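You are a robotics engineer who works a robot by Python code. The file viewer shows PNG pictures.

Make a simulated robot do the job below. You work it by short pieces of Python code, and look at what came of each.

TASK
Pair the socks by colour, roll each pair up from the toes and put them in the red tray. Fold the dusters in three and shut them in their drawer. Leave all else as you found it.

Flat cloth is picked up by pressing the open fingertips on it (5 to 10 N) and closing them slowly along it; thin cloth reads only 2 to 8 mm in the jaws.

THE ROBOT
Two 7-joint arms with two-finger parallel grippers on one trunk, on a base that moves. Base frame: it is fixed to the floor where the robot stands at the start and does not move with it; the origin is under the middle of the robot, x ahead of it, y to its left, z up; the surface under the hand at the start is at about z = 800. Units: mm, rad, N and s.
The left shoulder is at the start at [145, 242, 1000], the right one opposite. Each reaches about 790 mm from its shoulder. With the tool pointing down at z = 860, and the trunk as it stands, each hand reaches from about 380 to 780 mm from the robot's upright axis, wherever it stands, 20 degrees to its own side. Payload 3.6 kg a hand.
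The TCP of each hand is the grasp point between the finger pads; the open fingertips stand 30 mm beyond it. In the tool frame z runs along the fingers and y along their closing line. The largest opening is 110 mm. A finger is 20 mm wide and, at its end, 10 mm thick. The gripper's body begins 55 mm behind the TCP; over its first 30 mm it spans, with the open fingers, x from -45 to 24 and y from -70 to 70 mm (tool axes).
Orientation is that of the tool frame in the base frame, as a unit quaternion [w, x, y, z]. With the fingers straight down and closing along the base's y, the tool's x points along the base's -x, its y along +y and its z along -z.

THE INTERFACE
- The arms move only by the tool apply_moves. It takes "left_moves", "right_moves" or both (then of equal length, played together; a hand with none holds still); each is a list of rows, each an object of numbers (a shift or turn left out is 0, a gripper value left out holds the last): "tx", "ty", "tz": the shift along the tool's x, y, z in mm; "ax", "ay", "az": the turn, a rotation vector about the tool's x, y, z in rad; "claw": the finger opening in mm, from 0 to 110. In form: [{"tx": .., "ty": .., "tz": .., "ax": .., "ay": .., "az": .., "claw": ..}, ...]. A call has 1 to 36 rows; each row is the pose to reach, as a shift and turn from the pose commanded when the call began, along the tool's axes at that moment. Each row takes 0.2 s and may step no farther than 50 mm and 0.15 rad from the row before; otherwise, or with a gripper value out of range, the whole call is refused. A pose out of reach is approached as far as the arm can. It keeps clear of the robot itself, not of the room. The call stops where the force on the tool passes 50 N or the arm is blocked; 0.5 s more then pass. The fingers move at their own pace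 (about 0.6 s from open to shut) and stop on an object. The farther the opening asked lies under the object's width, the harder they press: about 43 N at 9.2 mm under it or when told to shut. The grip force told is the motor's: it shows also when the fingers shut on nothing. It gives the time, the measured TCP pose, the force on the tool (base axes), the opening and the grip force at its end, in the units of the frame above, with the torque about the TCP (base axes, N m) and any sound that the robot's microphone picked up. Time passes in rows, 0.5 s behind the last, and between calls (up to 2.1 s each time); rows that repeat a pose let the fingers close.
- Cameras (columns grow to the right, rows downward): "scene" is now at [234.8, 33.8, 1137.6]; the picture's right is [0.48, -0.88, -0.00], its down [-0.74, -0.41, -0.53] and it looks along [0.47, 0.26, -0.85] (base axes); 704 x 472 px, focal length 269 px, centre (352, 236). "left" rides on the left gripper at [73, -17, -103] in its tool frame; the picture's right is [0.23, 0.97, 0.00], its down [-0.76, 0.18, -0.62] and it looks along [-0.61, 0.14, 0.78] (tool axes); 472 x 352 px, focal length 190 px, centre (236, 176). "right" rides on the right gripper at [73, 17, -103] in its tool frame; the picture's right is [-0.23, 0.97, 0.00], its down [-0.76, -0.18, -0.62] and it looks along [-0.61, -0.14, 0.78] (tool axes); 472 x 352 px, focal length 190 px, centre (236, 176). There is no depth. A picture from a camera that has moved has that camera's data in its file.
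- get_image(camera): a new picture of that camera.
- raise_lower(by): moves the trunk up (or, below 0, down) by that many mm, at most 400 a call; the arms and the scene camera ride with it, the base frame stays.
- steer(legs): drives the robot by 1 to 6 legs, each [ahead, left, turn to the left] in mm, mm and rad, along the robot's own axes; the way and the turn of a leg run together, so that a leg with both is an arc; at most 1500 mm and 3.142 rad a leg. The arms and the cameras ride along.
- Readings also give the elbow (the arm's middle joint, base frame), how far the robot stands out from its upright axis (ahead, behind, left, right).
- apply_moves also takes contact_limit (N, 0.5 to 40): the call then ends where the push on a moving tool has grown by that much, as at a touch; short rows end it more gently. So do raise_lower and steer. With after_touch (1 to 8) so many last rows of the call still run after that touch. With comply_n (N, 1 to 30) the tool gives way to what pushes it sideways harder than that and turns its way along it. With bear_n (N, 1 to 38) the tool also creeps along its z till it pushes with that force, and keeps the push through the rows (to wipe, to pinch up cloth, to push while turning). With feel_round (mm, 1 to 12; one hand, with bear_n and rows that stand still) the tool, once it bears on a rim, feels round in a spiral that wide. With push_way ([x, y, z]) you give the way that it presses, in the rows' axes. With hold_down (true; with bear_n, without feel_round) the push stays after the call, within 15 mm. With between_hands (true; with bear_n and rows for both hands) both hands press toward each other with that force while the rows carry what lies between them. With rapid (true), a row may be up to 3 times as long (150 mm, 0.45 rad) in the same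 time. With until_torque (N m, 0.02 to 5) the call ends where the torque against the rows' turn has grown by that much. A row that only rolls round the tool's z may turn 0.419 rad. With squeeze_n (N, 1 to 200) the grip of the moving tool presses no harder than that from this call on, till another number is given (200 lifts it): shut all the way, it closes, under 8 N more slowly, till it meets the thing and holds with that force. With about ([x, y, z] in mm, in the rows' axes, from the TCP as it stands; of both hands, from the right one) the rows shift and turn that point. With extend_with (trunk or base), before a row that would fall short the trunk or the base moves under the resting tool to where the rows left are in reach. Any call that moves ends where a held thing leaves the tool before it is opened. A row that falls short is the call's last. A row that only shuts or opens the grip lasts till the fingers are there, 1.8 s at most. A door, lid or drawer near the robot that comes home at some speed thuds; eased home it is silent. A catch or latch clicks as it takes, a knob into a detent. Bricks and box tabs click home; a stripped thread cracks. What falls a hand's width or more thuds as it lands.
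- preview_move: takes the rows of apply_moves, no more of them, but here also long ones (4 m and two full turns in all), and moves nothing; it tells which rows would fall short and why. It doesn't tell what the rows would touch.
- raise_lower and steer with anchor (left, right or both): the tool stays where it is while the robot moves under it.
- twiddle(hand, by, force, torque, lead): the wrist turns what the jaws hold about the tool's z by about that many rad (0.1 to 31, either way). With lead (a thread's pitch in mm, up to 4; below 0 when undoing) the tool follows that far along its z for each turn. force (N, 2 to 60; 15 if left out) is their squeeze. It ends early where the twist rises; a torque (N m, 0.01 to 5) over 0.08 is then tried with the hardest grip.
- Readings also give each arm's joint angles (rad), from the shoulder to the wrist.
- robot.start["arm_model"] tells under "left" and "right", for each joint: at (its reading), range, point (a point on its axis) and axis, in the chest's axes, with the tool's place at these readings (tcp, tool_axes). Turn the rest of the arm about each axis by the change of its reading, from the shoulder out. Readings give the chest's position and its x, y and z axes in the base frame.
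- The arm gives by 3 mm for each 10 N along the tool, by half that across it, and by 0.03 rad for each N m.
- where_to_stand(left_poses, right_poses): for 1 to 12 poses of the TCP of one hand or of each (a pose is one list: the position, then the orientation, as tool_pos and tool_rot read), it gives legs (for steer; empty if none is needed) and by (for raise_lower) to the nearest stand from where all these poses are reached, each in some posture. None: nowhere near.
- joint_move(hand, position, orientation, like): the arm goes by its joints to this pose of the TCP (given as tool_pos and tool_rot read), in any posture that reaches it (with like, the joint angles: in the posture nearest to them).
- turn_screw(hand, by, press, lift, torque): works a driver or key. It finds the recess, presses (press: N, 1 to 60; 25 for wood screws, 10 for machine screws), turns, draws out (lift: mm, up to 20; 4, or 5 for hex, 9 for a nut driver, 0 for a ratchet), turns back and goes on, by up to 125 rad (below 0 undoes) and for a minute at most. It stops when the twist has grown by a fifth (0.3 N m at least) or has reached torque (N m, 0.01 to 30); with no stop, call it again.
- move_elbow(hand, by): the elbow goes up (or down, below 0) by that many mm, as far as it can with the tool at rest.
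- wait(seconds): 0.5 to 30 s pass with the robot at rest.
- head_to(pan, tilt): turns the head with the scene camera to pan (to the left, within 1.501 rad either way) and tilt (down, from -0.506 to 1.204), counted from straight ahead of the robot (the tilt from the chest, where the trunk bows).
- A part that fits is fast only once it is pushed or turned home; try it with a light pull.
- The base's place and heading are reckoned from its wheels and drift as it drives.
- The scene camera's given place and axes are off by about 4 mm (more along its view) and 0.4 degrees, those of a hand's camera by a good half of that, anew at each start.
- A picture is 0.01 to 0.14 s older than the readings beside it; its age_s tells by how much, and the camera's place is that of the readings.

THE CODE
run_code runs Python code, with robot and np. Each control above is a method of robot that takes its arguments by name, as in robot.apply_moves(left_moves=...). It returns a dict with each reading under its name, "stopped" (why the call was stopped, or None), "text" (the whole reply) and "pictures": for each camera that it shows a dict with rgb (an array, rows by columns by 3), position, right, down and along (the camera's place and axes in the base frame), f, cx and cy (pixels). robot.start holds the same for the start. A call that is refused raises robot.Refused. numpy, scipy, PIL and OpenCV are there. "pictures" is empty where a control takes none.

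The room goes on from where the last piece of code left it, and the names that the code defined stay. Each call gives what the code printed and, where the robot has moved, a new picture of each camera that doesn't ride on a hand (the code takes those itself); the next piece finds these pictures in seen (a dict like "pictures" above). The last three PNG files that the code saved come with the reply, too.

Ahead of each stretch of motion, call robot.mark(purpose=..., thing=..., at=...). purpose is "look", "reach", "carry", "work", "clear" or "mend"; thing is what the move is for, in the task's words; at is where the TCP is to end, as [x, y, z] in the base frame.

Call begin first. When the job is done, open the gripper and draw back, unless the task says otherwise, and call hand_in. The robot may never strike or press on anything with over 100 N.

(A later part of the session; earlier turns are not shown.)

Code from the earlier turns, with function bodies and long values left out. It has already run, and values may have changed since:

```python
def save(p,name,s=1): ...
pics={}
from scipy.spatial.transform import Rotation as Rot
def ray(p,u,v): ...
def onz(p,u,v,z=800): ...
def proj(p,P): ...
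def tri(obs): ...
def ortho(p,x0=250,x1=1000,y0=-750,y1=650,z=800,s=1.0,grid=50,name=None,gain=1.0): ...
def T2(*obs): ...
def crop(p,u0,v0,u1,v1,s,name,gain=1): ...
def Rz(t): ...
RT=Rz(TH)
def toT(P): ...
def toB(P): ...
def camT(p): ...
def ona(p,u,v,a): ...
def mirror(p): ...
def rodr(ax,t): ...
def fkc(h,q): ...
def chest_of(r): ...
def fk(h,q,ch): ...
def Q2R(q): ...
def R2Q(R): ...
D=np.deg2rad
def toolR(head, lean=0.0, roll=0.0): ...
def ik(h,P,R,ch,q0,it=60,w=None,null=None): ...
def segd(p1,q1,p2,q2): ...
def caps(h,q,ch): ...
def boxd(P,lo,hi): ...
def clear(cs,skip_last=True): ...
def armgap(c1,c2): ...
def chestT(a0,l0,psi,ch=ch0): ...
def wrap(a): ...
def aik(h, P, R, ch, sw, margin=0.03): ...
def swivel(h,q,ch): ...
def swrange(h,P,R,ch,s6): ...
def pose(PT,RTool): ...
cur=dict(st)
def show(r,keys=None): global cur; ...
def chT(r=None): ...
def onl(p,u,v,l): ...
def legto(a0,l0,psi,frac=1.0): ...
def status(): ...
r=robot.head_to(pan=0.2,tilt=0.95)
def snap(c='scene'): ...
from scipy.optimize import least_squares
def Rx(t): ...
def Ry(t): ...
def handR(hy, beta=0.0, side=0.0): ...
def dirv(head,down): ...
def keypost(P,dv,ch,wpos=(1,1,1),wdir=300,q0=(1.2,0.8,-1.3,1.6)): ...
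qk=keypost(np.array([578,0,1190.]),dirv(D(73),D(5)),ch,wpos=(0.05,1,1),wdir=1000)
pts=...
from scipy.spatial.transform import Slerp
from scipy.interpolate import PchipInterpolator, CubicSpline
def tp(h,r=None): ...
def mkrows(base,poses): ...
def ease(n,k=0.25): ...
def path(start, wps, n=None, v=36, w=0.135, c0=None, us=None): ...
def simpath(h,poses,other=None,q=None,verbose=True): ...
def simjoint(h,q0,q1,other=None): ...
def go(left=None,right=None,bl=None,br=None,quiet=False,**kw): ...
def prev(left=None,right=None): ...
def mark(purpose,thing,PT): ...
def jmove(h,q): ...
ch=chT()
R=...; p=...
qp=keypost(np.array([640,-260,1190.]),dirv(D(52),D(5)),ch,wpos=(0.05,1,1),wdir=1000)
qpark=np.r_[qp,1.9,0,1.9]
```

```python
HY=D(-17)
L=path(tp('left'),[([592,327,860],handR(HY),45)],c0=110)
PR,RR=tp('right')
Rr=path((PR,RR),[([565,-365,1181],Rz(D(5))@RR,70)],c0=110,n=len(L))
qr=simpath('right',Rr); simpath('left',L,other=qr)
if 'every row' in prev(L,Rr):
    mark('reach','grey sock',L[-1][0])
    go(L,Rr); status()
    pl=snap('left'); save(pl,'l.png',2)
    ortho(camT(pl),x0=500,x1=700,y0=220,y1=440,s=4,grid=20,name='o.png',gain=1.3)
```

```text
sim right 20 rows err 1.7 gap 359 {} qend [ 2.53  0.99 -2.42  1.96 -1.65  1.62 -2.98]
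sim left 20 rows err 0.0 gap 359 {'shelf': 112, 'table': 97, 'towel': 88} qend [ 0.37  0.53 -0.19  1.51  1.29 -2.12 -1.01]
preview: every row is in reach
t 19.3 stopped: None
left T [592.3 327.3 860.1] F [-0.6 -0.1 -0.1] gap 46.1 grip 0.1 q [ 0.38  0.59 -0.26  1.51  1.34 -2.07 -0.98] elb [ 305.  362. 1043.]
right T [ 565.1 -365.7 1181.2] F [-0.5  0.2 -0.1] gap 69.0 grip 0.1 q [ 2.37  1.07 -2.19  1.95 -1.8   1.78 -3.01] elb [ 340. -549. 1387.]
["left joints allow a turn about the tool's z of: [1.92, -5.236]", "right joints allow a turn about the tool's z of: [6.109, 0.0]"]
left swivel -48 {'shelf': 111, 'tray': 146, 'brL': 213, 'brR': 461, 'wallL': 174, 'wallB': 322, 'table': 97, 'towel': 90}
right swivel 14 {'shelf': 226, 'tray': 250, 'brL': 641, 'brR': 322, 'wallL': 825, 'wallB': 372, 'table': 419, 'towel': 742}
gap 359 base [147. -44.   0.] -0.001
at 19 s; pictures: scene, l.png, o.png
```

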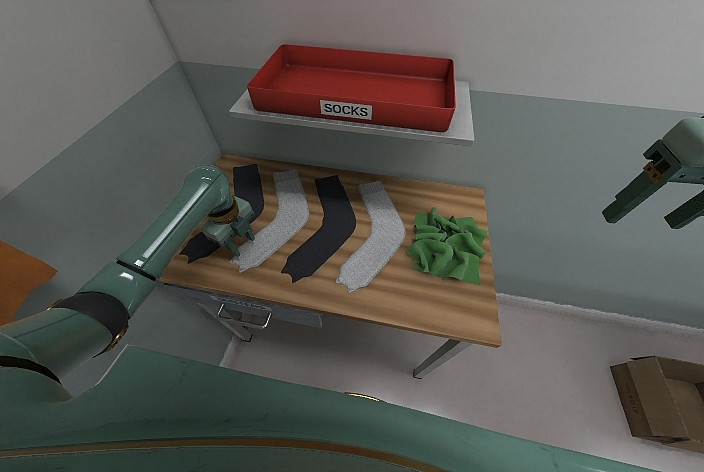

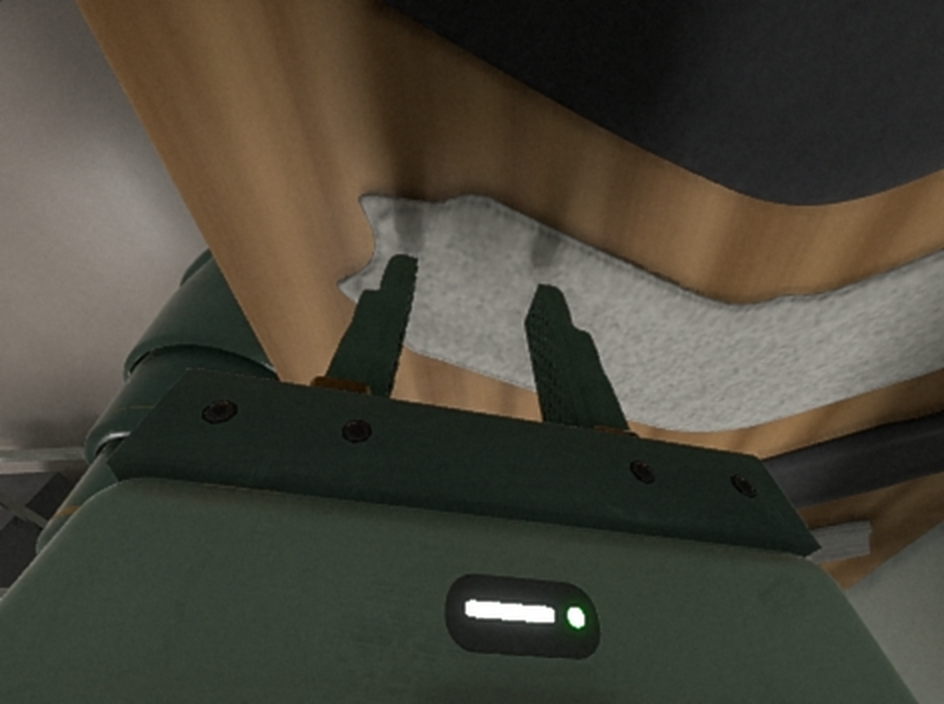

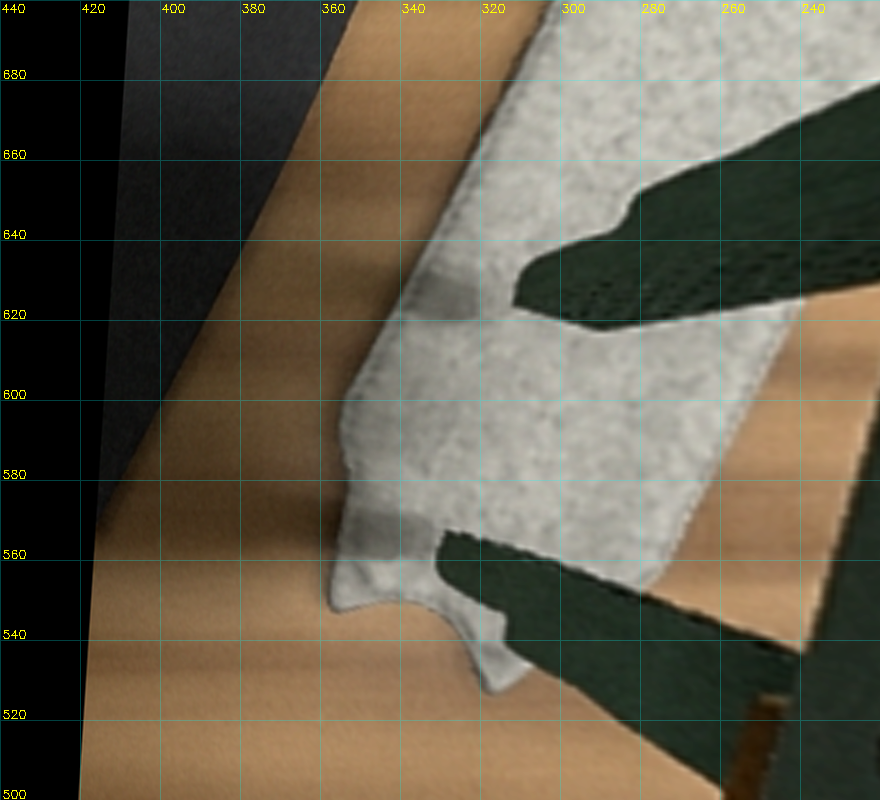

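```python
# finger profile from the hand picture (side face x=+10 in tool axes)
P,R=tp('left'); q=camT(pl)
def ontool(u,v,x=10):
    d=R.T@ray(q,u/2,v/2); o=R.T@(q['position']-P); return (o+d*(x-o[0])/d[0]).round(1)
for nm,uv in dict(tip_in=(417,259),tip_out=(392,257),step_in=(380,290),step_out=(362,292),base_out=(330,378),base_in=(390,395)).items(): print(nm,ontool(*uv))
mark('reach','grey sock',[584,321,830])
Rg=handR(HY)
r=go([([586,322.5,850],Rg,45),([584,321,842],Rg,45),([584,321,837],Rg,45),([584,321,833],Rg,45),([584,321,829],Rg,45),([584,321,825],Rg,45),([584,321,821],Rg,45)],contact_limit=3)
```

```text
tip_in [ 10.  -22.7  27.7]
tip_out [ 10.  -31.5  25.1]
step_in [ 10.  -31.3   1.2]
step_out [ 10.  -36.1  -2. ]
base_out [ 10.  -34.8 -40.1]
base_in [ 10.  -21.  -42.3]
t 21.4 stopped: stopped in row 6 (left hand): the force on the tool changed by as much as was asked; the commanded pose now lies on the row's line, as far along as the tool got
left T [584.1 320.7 834.7] F [0.8 0.2 2.1] gap 43.0 grip 0.0 q [ 0.35  0.57 -0.28  1.48  1.25 -1.97 -1.04] elb [ 296.  357. 1036.]
right T [ 564.8 -365.8 1181.3] F [-0.1  0.3  0. ] gap 69.0 grip 0.1 q [ 2.37  1.07 -2.19  1.95 -1.8   1.78 -3.01] elb [ 340. -549. 1387.]
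["left joints allow a turn about the tool's z of: [1.92, -4.887]", "stopped in row 6 (left hand): the force on the tool changed by as much as was asked; the commanded pose now lies on the row's line, as far along as the tool got"]
at 21 s; pictures: scene
```

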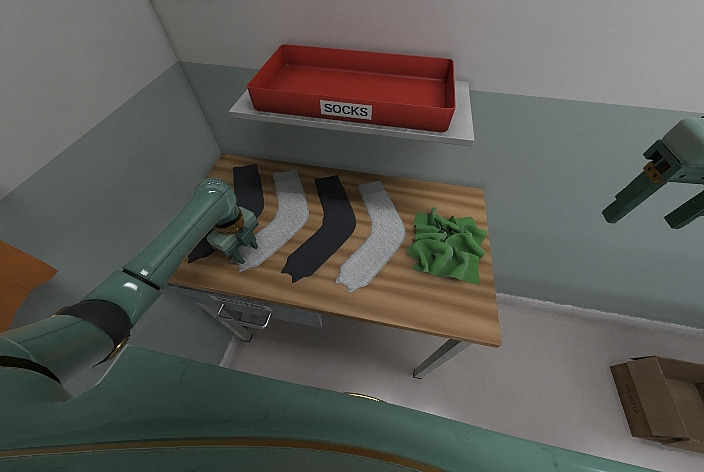

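```python
pl0=snap('left')
rows=[dict(claw=43),dict(claw=43)]+[dict(claw=c) for c in (38,33,28,23,18,13,0,0)]
r=robot.apply_moves(left_moves=rows,bear_n=6,squeeze_n=20); show(r)
pl=snap('left'); save(pl0,'l0.png',2); save(pl,'l.png',2)
```

```text
t 24.7 stopped: None
left T [584.3 320.6 834.3] F [-0.7 -0.4  6.5] gap 3.5 grip 23.1 q [ 0.35  0.57 -0.28  1.48  1.25 -1.96 -1.04] elb [ 297.  358. 1036.]
right T [ 564.7 -366.  1181.4] F [-0.3  0.5  0. ] gap 69.0 grip 0.1 q [ 2.37  1.07 -2.19  1.95 -1.8   1.78 -3.01] elb [ 340. -549. 1387.]
["left joints allow a turn about the tool's z of: [1.92, -4.887]"]
at 25 s; pictures: scene, l0.png, l.png
```

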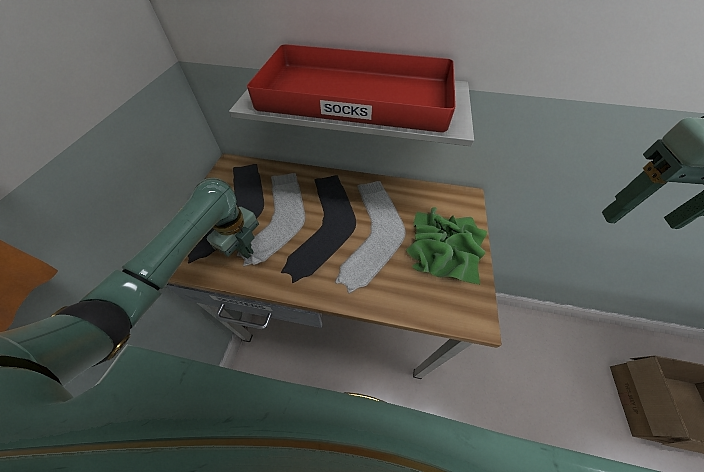

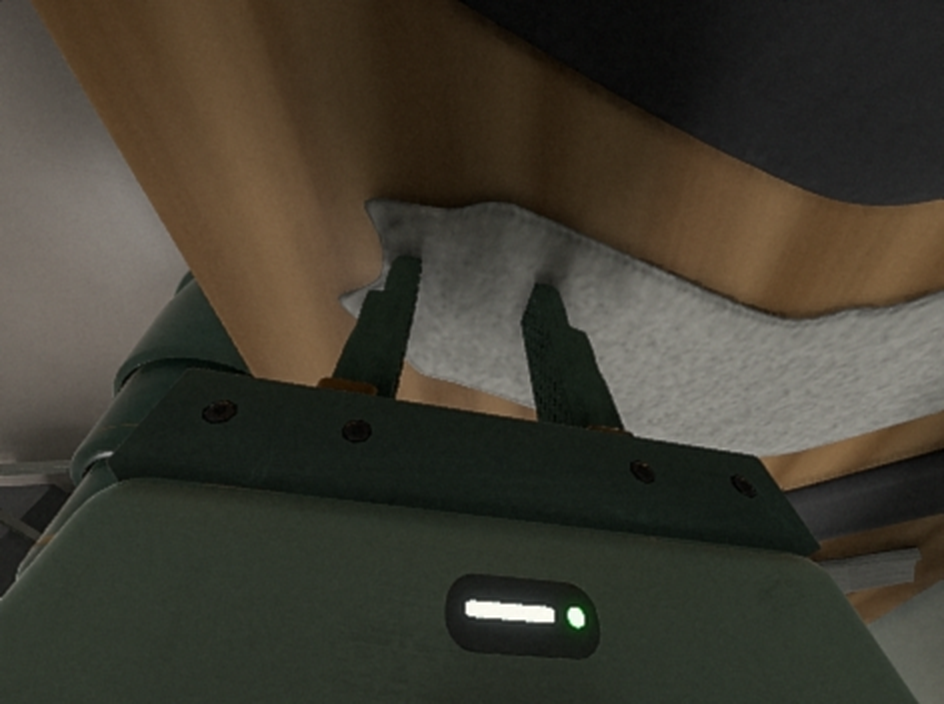

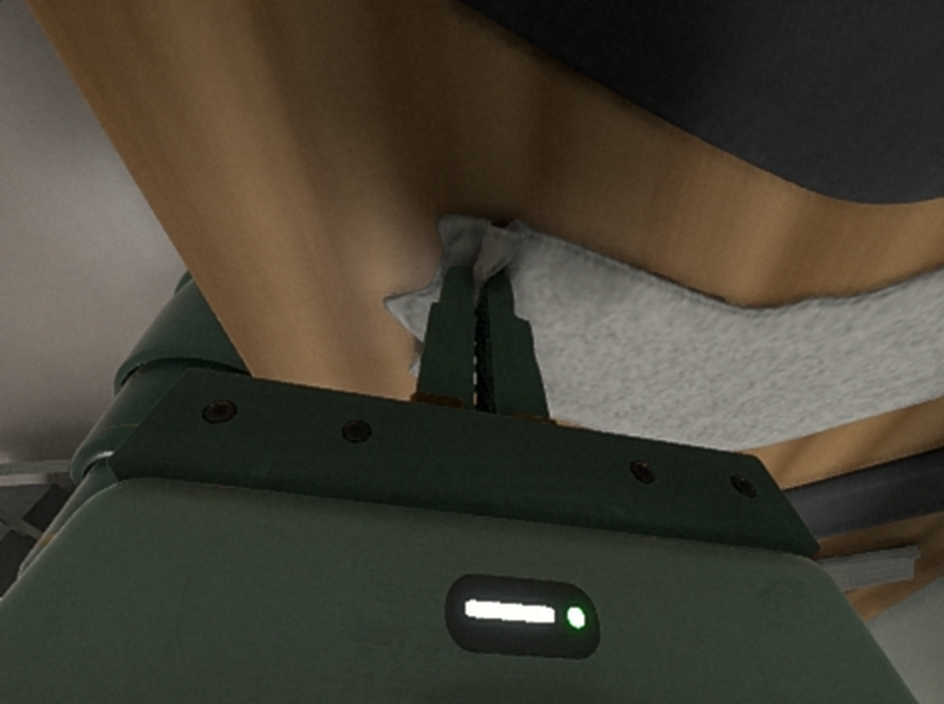

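```python
L=path(tp('left'),[([605,305,900],handR(HY,D(8)),None),([650,200,975],handR(HY,D(20)),None),([665,20,985],handR(HY,D(20)),None),([660,-100,965],handR(HY,D(20)),None),([628,-40,905],handR(HY,D(10)),None),([606,16,858],handR(HY,0),None)],v=32)
simpath('left',L)
if 'every row' in prev(L):
    mark('carry','grey sock',L[-1][0])
    go(L); status()
    pl=snap('left'); save(pl,'l.png',2)
    ortho(camT(pl),x0=500,x1=700,y0=-80,y1=140,z=804,s=4,grid=20,name='o2.png',gain=1.3)
    ortho(camT(snap()),x0=430,x1=1020,y0=-380,y1=620,s=1.4,name='o.png',gain=1.4)
```

```text
sim left 34 rows err 0.0 gap 175 {'shelf': 41, 'tray': 71, 'table': 76, 'towel': 86} qend [ 0.6   0.04 -0.7   1.35  1.11 -2.16 -0.44]
preview: every row is in reach
t 31.9 stopped: None
left T [605.1  16.5 854.7] F [ 0.  -0.1  0. ] gap 3.4 grip 23.2 q [ 0.59  0.04 -0.7   1.35  1.1  -2.15 -0.44] elb [ 373.  190. 1026.]
right T [ 565.1 -365.8 1181.2] F [-0.2  0.   0.1] gap 69.0 grip 0.0 q [ 2.37  1.07 -2.19  1.95 -1.8   1.78 -3.01] elb [ 340. -549. 1387.]
["left joints allow a turn about the tool's z of: [2.618, -1.571]"]
left swivel -67 {'shelf': 103, 'tray': 132, 'brL': 285, 'brR': 234, 'wallL': 342, 'wallB': 310, 'table': 92, 'towel': 259}
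right swivel 14 {'shelf': 226, 'tray': 251, 'brL': 641, 'brR': 322, 'wallL': 826, 'wallB': 372, 'table': 419, 'towel': 742}
gap 307 base [147. -44.   0.] -0.001
at 32 s; pictures: scene, l.png, o2.png, o.png
```

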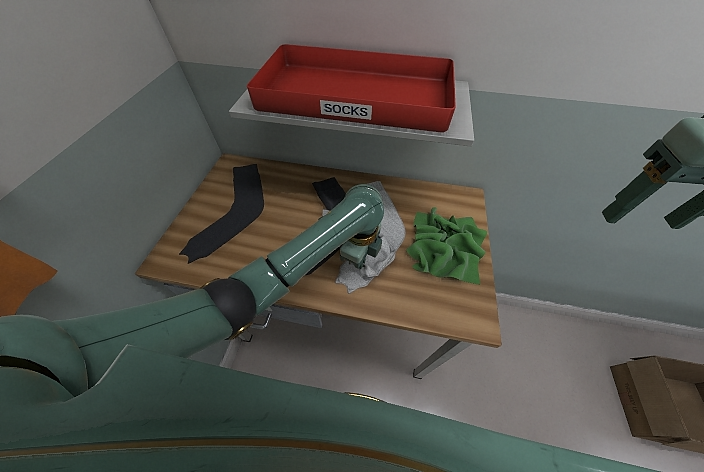

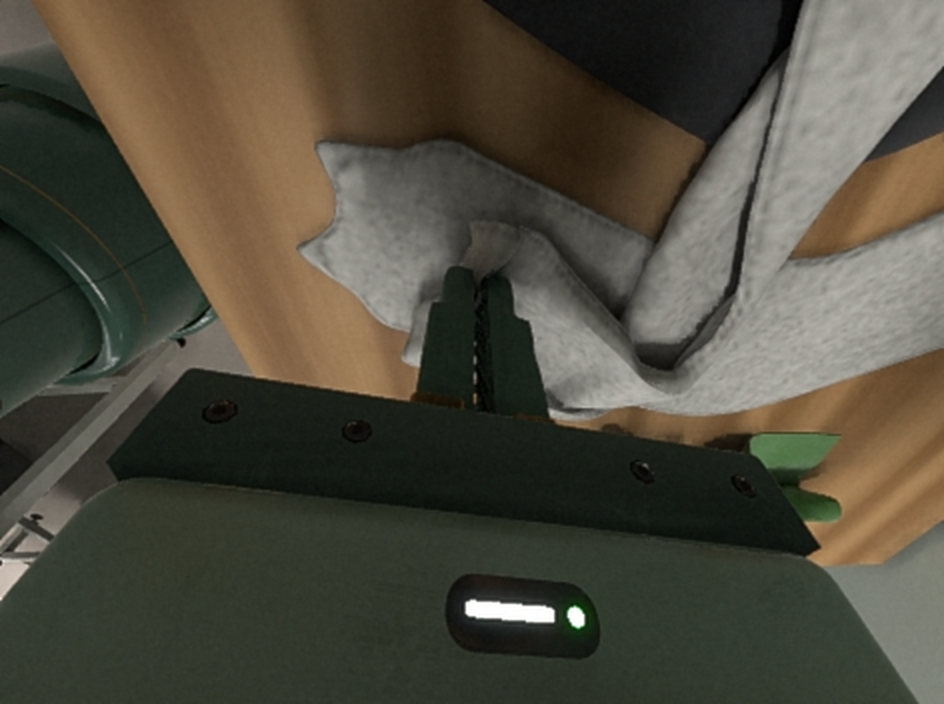

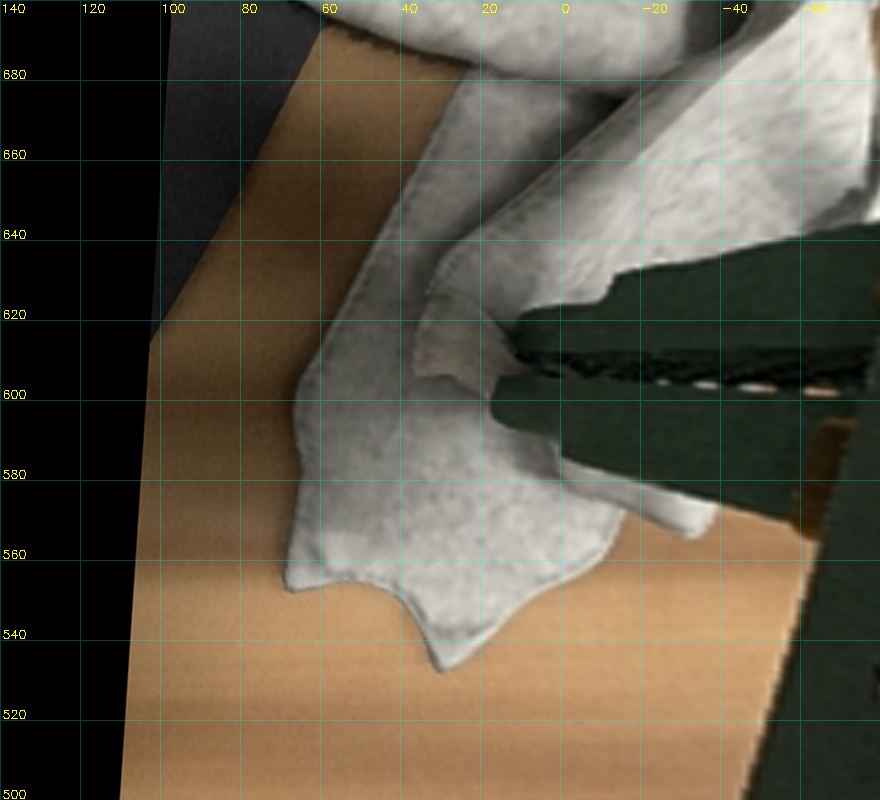

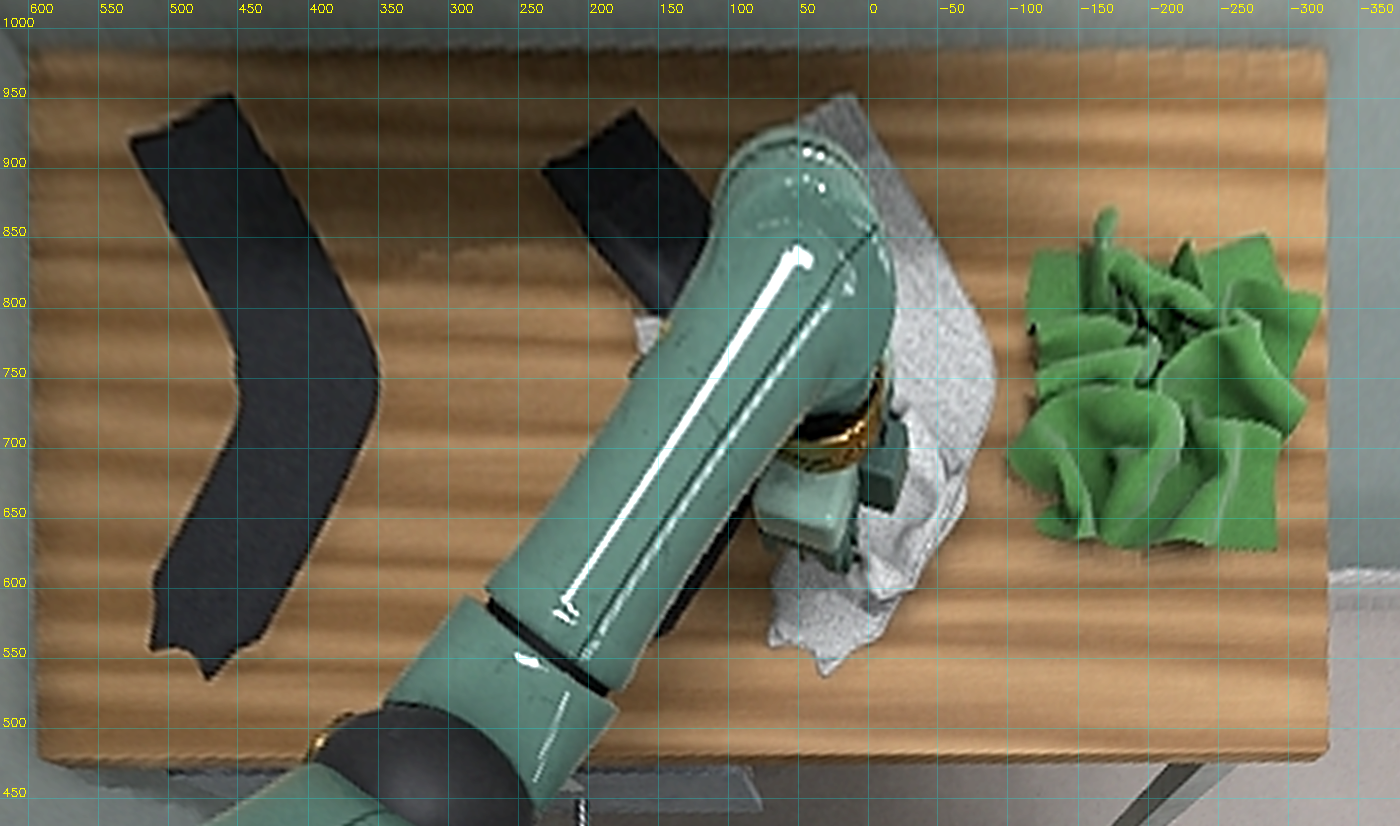

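```python
mark('carry','grey sock',[603,22,838])
r=go([([604,20,849],Rg,None),([603,22,844],Rg,None),([603,22,840],Rg,None),([603,22,836],Rg,None),([603,22,832],Rg,None),([603,22,828],Rg,None)],contact_limit=2.5)
rows=[dict(claw=c) for c in (12,20,28,35,41,44,44)]
r=robot.apply_moves(left_moves=rows,bear_n=3); show(r); print(r['left_moment'])
pl=snap('left'); save(pl,'l.png',2)
ortho(camT(pl),x0=500,x1=700,y0=-80,y1=140,z=806,s=4,grid=20,name='o2.png',gain=1.3)
```

```text
t 33.7 stopped: stopped in row 6 (left hand): the force on the tool changed by as much as was asked; the commanded pose now lies on the row's line, as far along as the tool got
left T [604.3  21.7 836.3] F [-0.7 -0.2  2.8] gap 3.4 grip 23.5 q [ 0.59  0.05 -0.72  1.3   1.07 -2.06 -0.51] elb [ 372.  194. 1025.]
right T [ 564.7 -365.9 1181.3] F [-0.3  0.1  0. ] gap 69.0 grip 0.0 q [ 2.37  1.07 -2.19  1.95 -1.8   1.78 -3.01] elb [ 340. -549. 1387.]
["left joints allow a turn about the tool's z of: [2.618, -1.571]", "stopped in row 6 (left hand): the force on the tool changed by as much as was asked; the commanded pose now lies on the row's line, as far along as the tool got"]
t 35.5 stopped: None
left T [603.7  21.5 835.3] F [-1.4  0.5  2.9] gap 44.3 grip 0.0 q [ 0.59  0.05 -0.72  1.3   1.07 -2.06 -0.51] elb [ 372.  194. 1025.]
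right T [ 564.9 -365.7 1181.3] F [-0.2  0.2 -0.1] gap 69.0 grip 0.0 q [ 2.37  1.07 -2.19  1.95 -1.8   1.78 -3.01] elb [ 340. -549. 1387.]
["left joints allow a turn about the tool's z of: [2.618, -1.745]"]
[-0.01, -0.04, 0.0]
at 35 s; pictures: scene, l.png, o2.png
```

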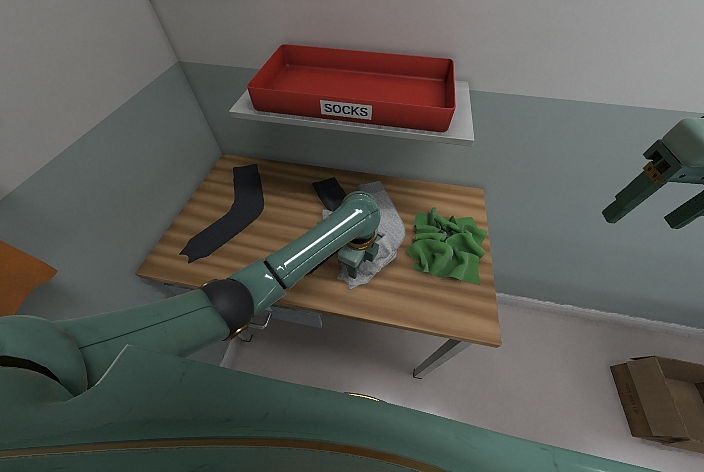

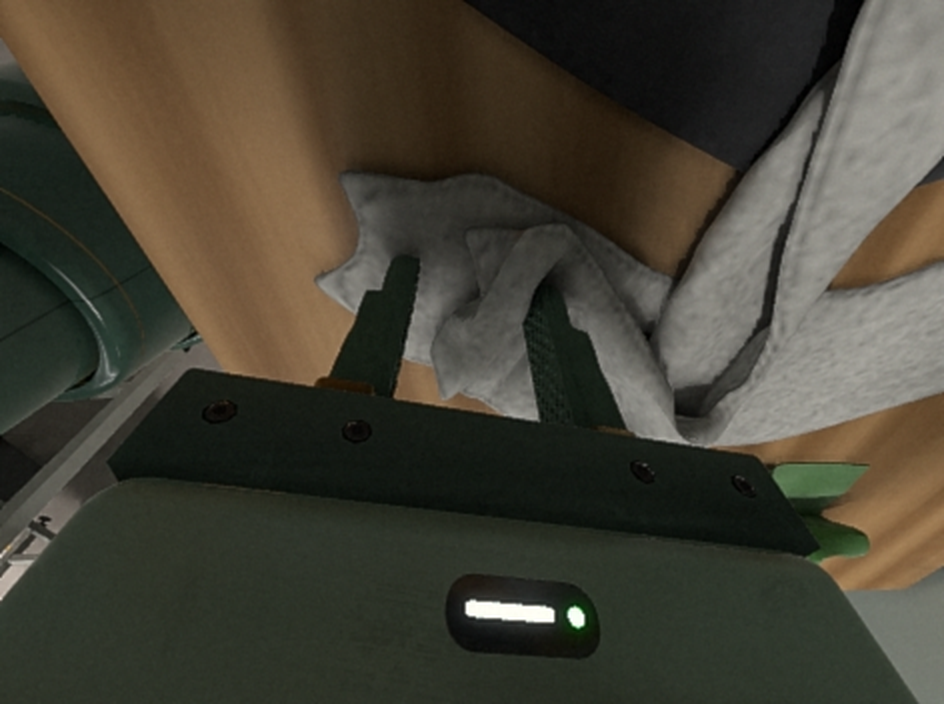

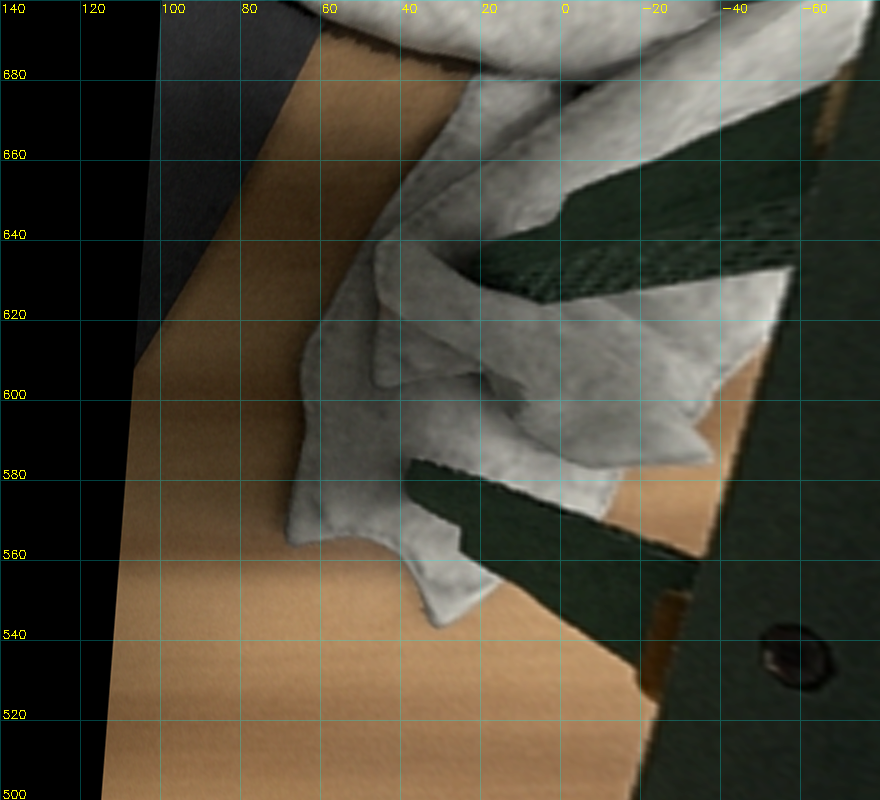

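```python
def stack(c,n=6):
    ps=[snap(c) for _ in range(n)]; p=dict(ps[0]); p['rgb']=np.mean([np.asarray(x['rgb'],float) for x in ps],0).round().astype(np.uint8); return p
pl=stack('left'); crop(pl,140,70,360,230,6,'l.png',1.7)
ps=stack('scene'); crop(ps,310,220,420,305,11,'s.png',1.3)
```

```text
at 35 s; pictures: l.png, s.png
```

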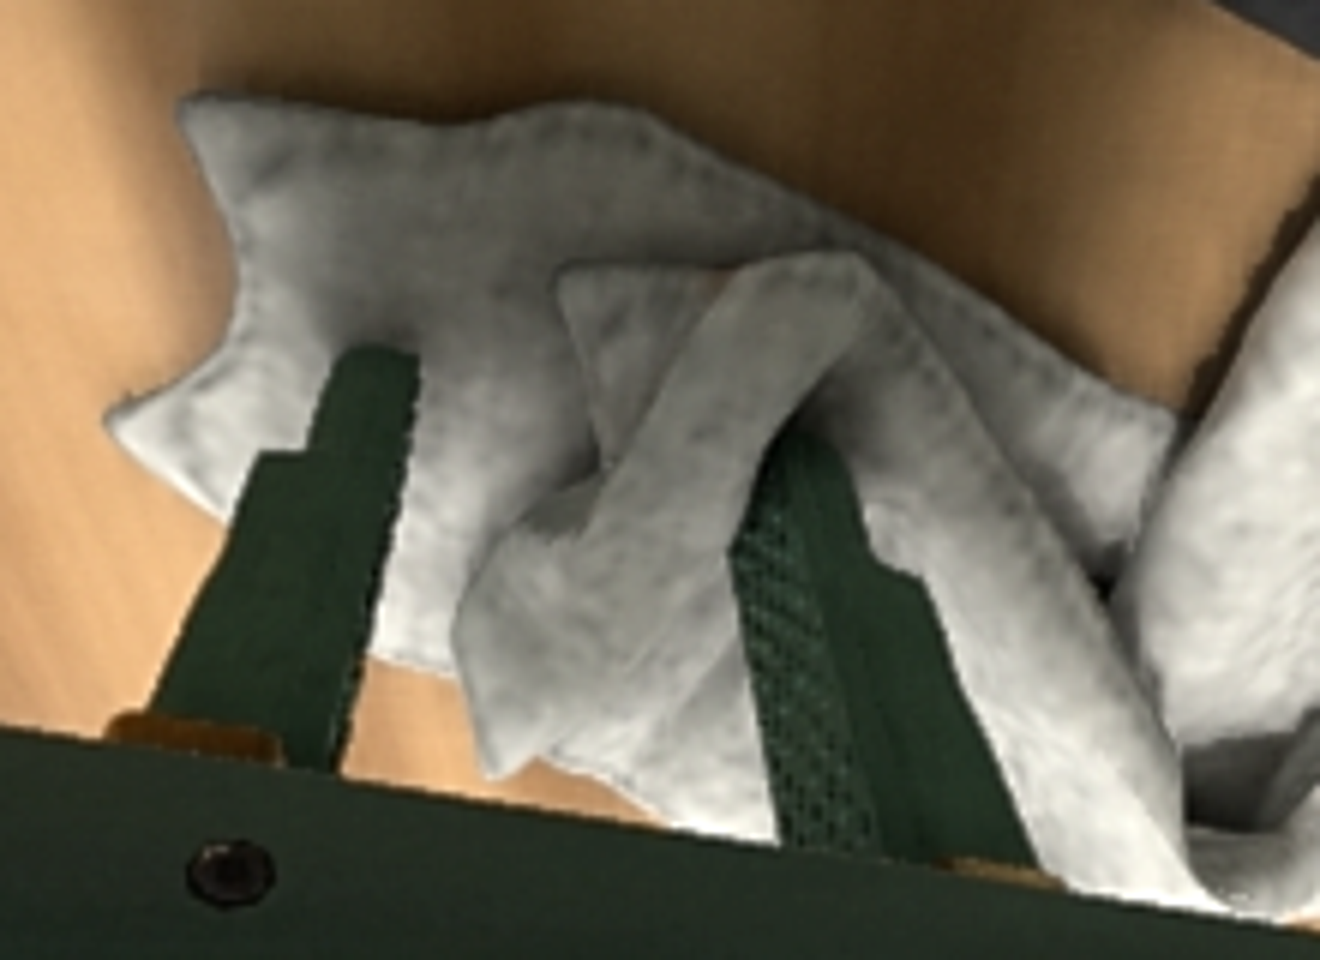

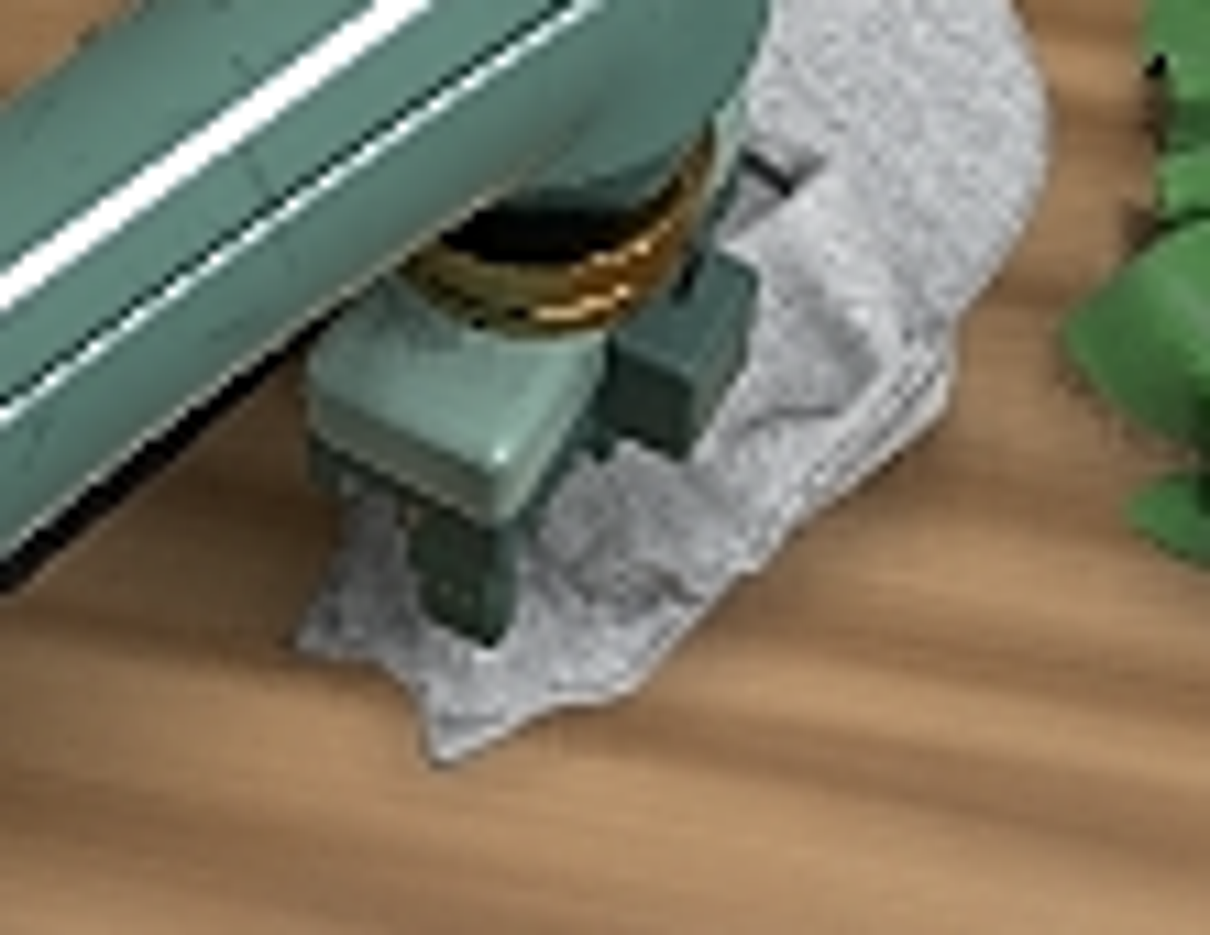

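```python
mark('work','grey socks',[603,22,835])
cl=(44,44,44,39,34,29,24,19,14,10,4,4)
be=(1.5,2.5,2.5,2.7,3,3.4,3.8,4.3,4.8,5,5,5)
rows=[dict(claw=c,ax=-float(D(b)),ty=-30*float(np.sin(D(b)))) for c,b in zip(cl,be)]
r=robot.apply_moves(left_moves=rows,bear_n=7,squeeze_n=15); show(r); print(r['left_moment'])
pl=stack('left',3); crop(pl,140,70,360,230,6,'l.png',1.7)
ps=stack('scene',3); crop(ps,310,220,420,305,11,'s.png',1.3)
print(proj(ps,pl['position'])[0])
```

```text
t 39.6 stopped: None
left T [602.   22.1 834.4] F [ 0.9 -0.9  7.6] gap 5.8 grip 7.3 q [ 0.55  0.1  -0.74  1.39  0.99 -1.97 -0.52] elb [ 359.  206. 1018.]
right T [ 564.7 -366.  1181.3] F [-0.2 -0.1  0. ] gap 69.0 grip 0.0 q [ 2.37  1.07 -2.19  1.95 -1.8   1.78 -3.01] elb [ 340. -549. 1387.]
["left joints allow a turn about the tool's z of: [2.618, -1.571]"]
[-0.04, -0.04, 0.0]
[324.37952837 237.77299771]
at 41 s; pictures: scene, l.png, s.png
```

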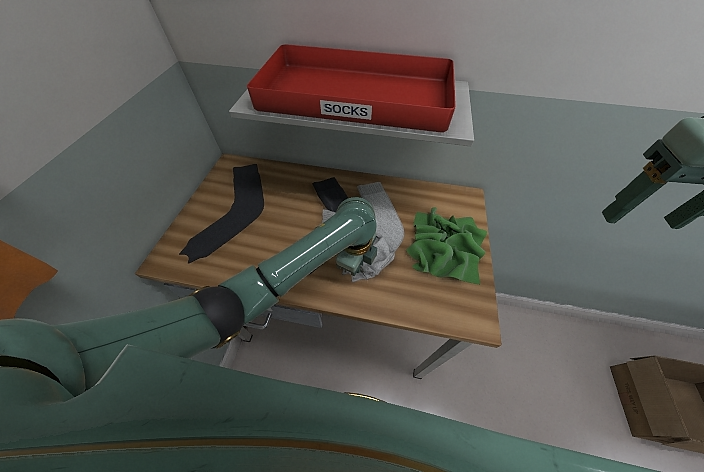

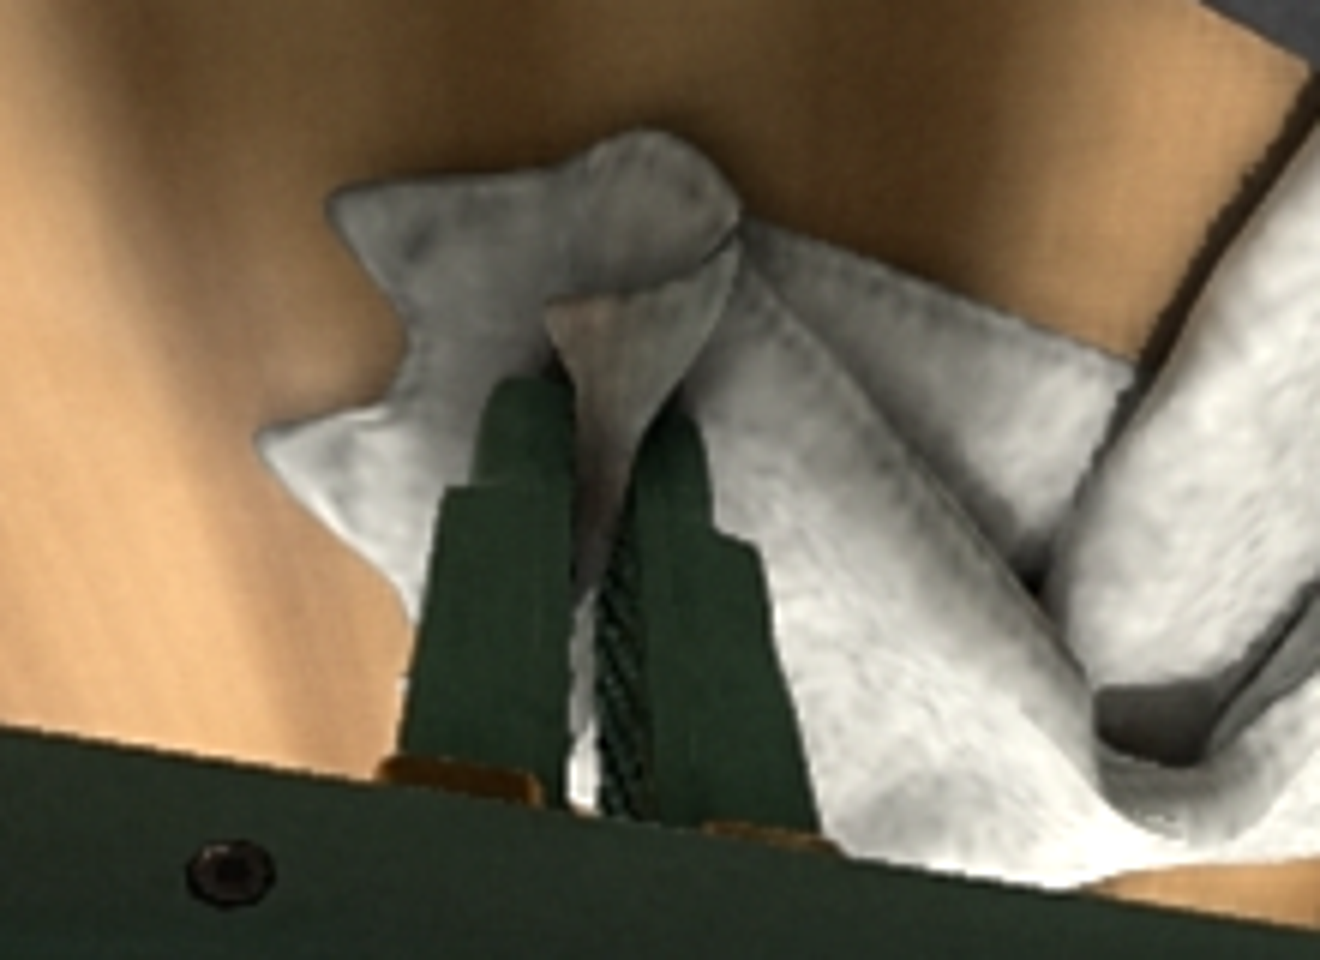

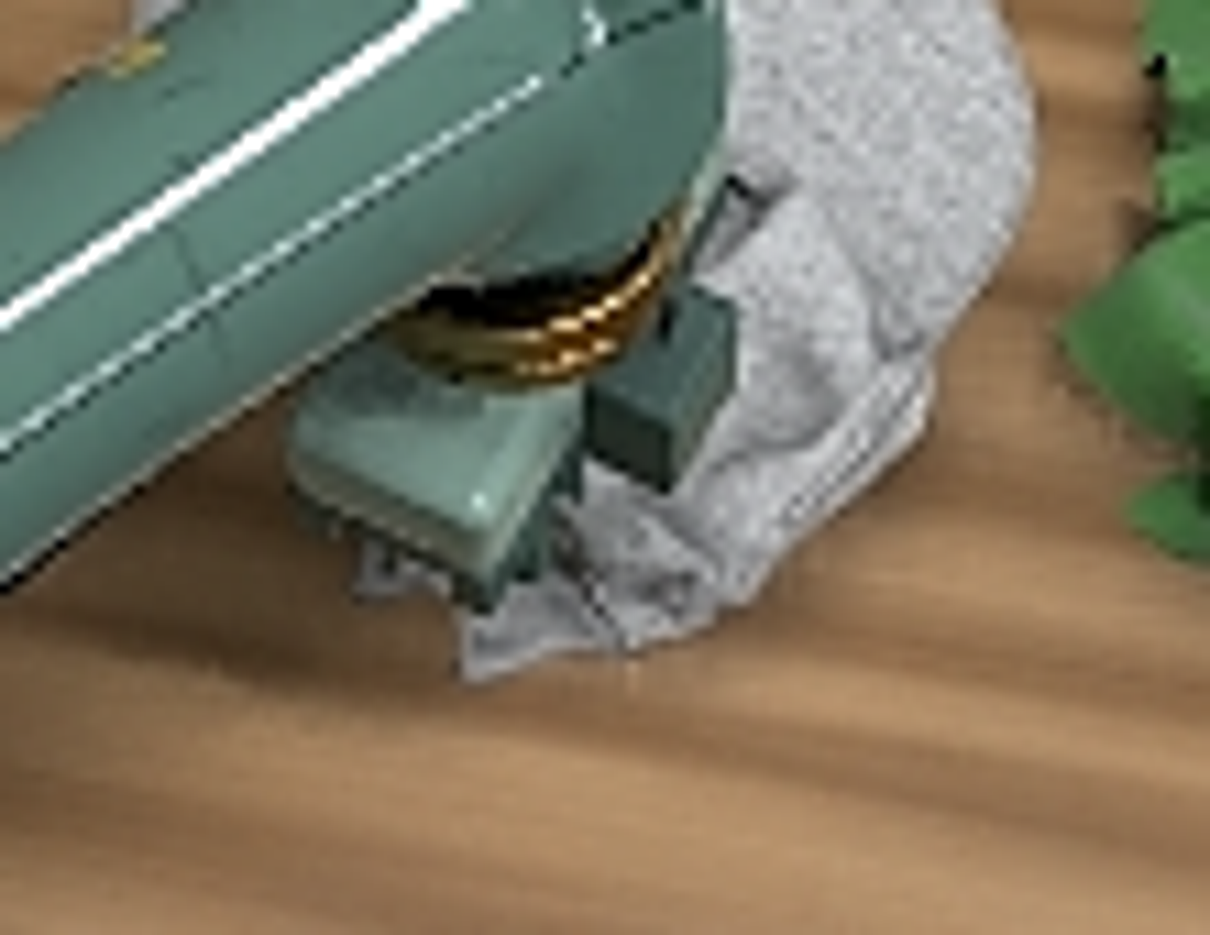

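```python
L=path(tp('left'),[([615,22,930],handR(HY,D(10)),None),([625,35,1080],handR(HY,D(22)),None),([612,45,1225],handR(HY,D(25)),None)],v=30)
simpath('left',L)
if 'every row' in prev(L):
    mark('carry','grey socks',L[-1][0])
    go(L); status()
    pl=stack('left',2); save(pl,'l.png',2)
    pr=stack('right',2); save(pr,'r.png',2)
    ps=stack('scene',2); save(ps,'s.png',2)
```

```text
sim left 16 rows err 0.0 gap 278 {'shelf': 71, 'tray': 95, 'table': 75} qend [ 1.35  0.38 -0.84  1.98  2.27 -2.74  0.56]
preview: every row is in reach
t 47.1 stopped: None
left T [ 612.3   45.4 1221.5] F [-0.1 -0.3  0.1] gap 5.6 grip 7.3 q [ 1.47  0.47 -1.    1.99  2.13 -2.42  0.36] elb [ 486.  315. 1251.]
right T [ 565.1 -365.7 1181.3] F [-0.2  0.2 -0.1] gap 69.0 grip 0.1 q [ 2.37  1.06 -2.19  1.95 -1.8   1.78 -3.01] elb [ 340. -549. 1386.]
["left joints allow a turn about the tool's z of: [3.665, -2.967]"]
left swivel -25 {'shelf': 136, 'tray': 141, 'brL': 333, 'brR': 294, 'wallL': 223, 'wallB': 336, 'table': 389, 'towel': 138}
right swivel 14 {'shelf': 226, 'tray': 250, 'brL': 641, 'brR': 322, 'wallL': 826, 'wallB': 372, 'table': 419, 'towel': 742}
gap 285 base [147. -44.   0.] -0.001
at 49 s; pictures: scene, l.png, r.png, s.png
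```

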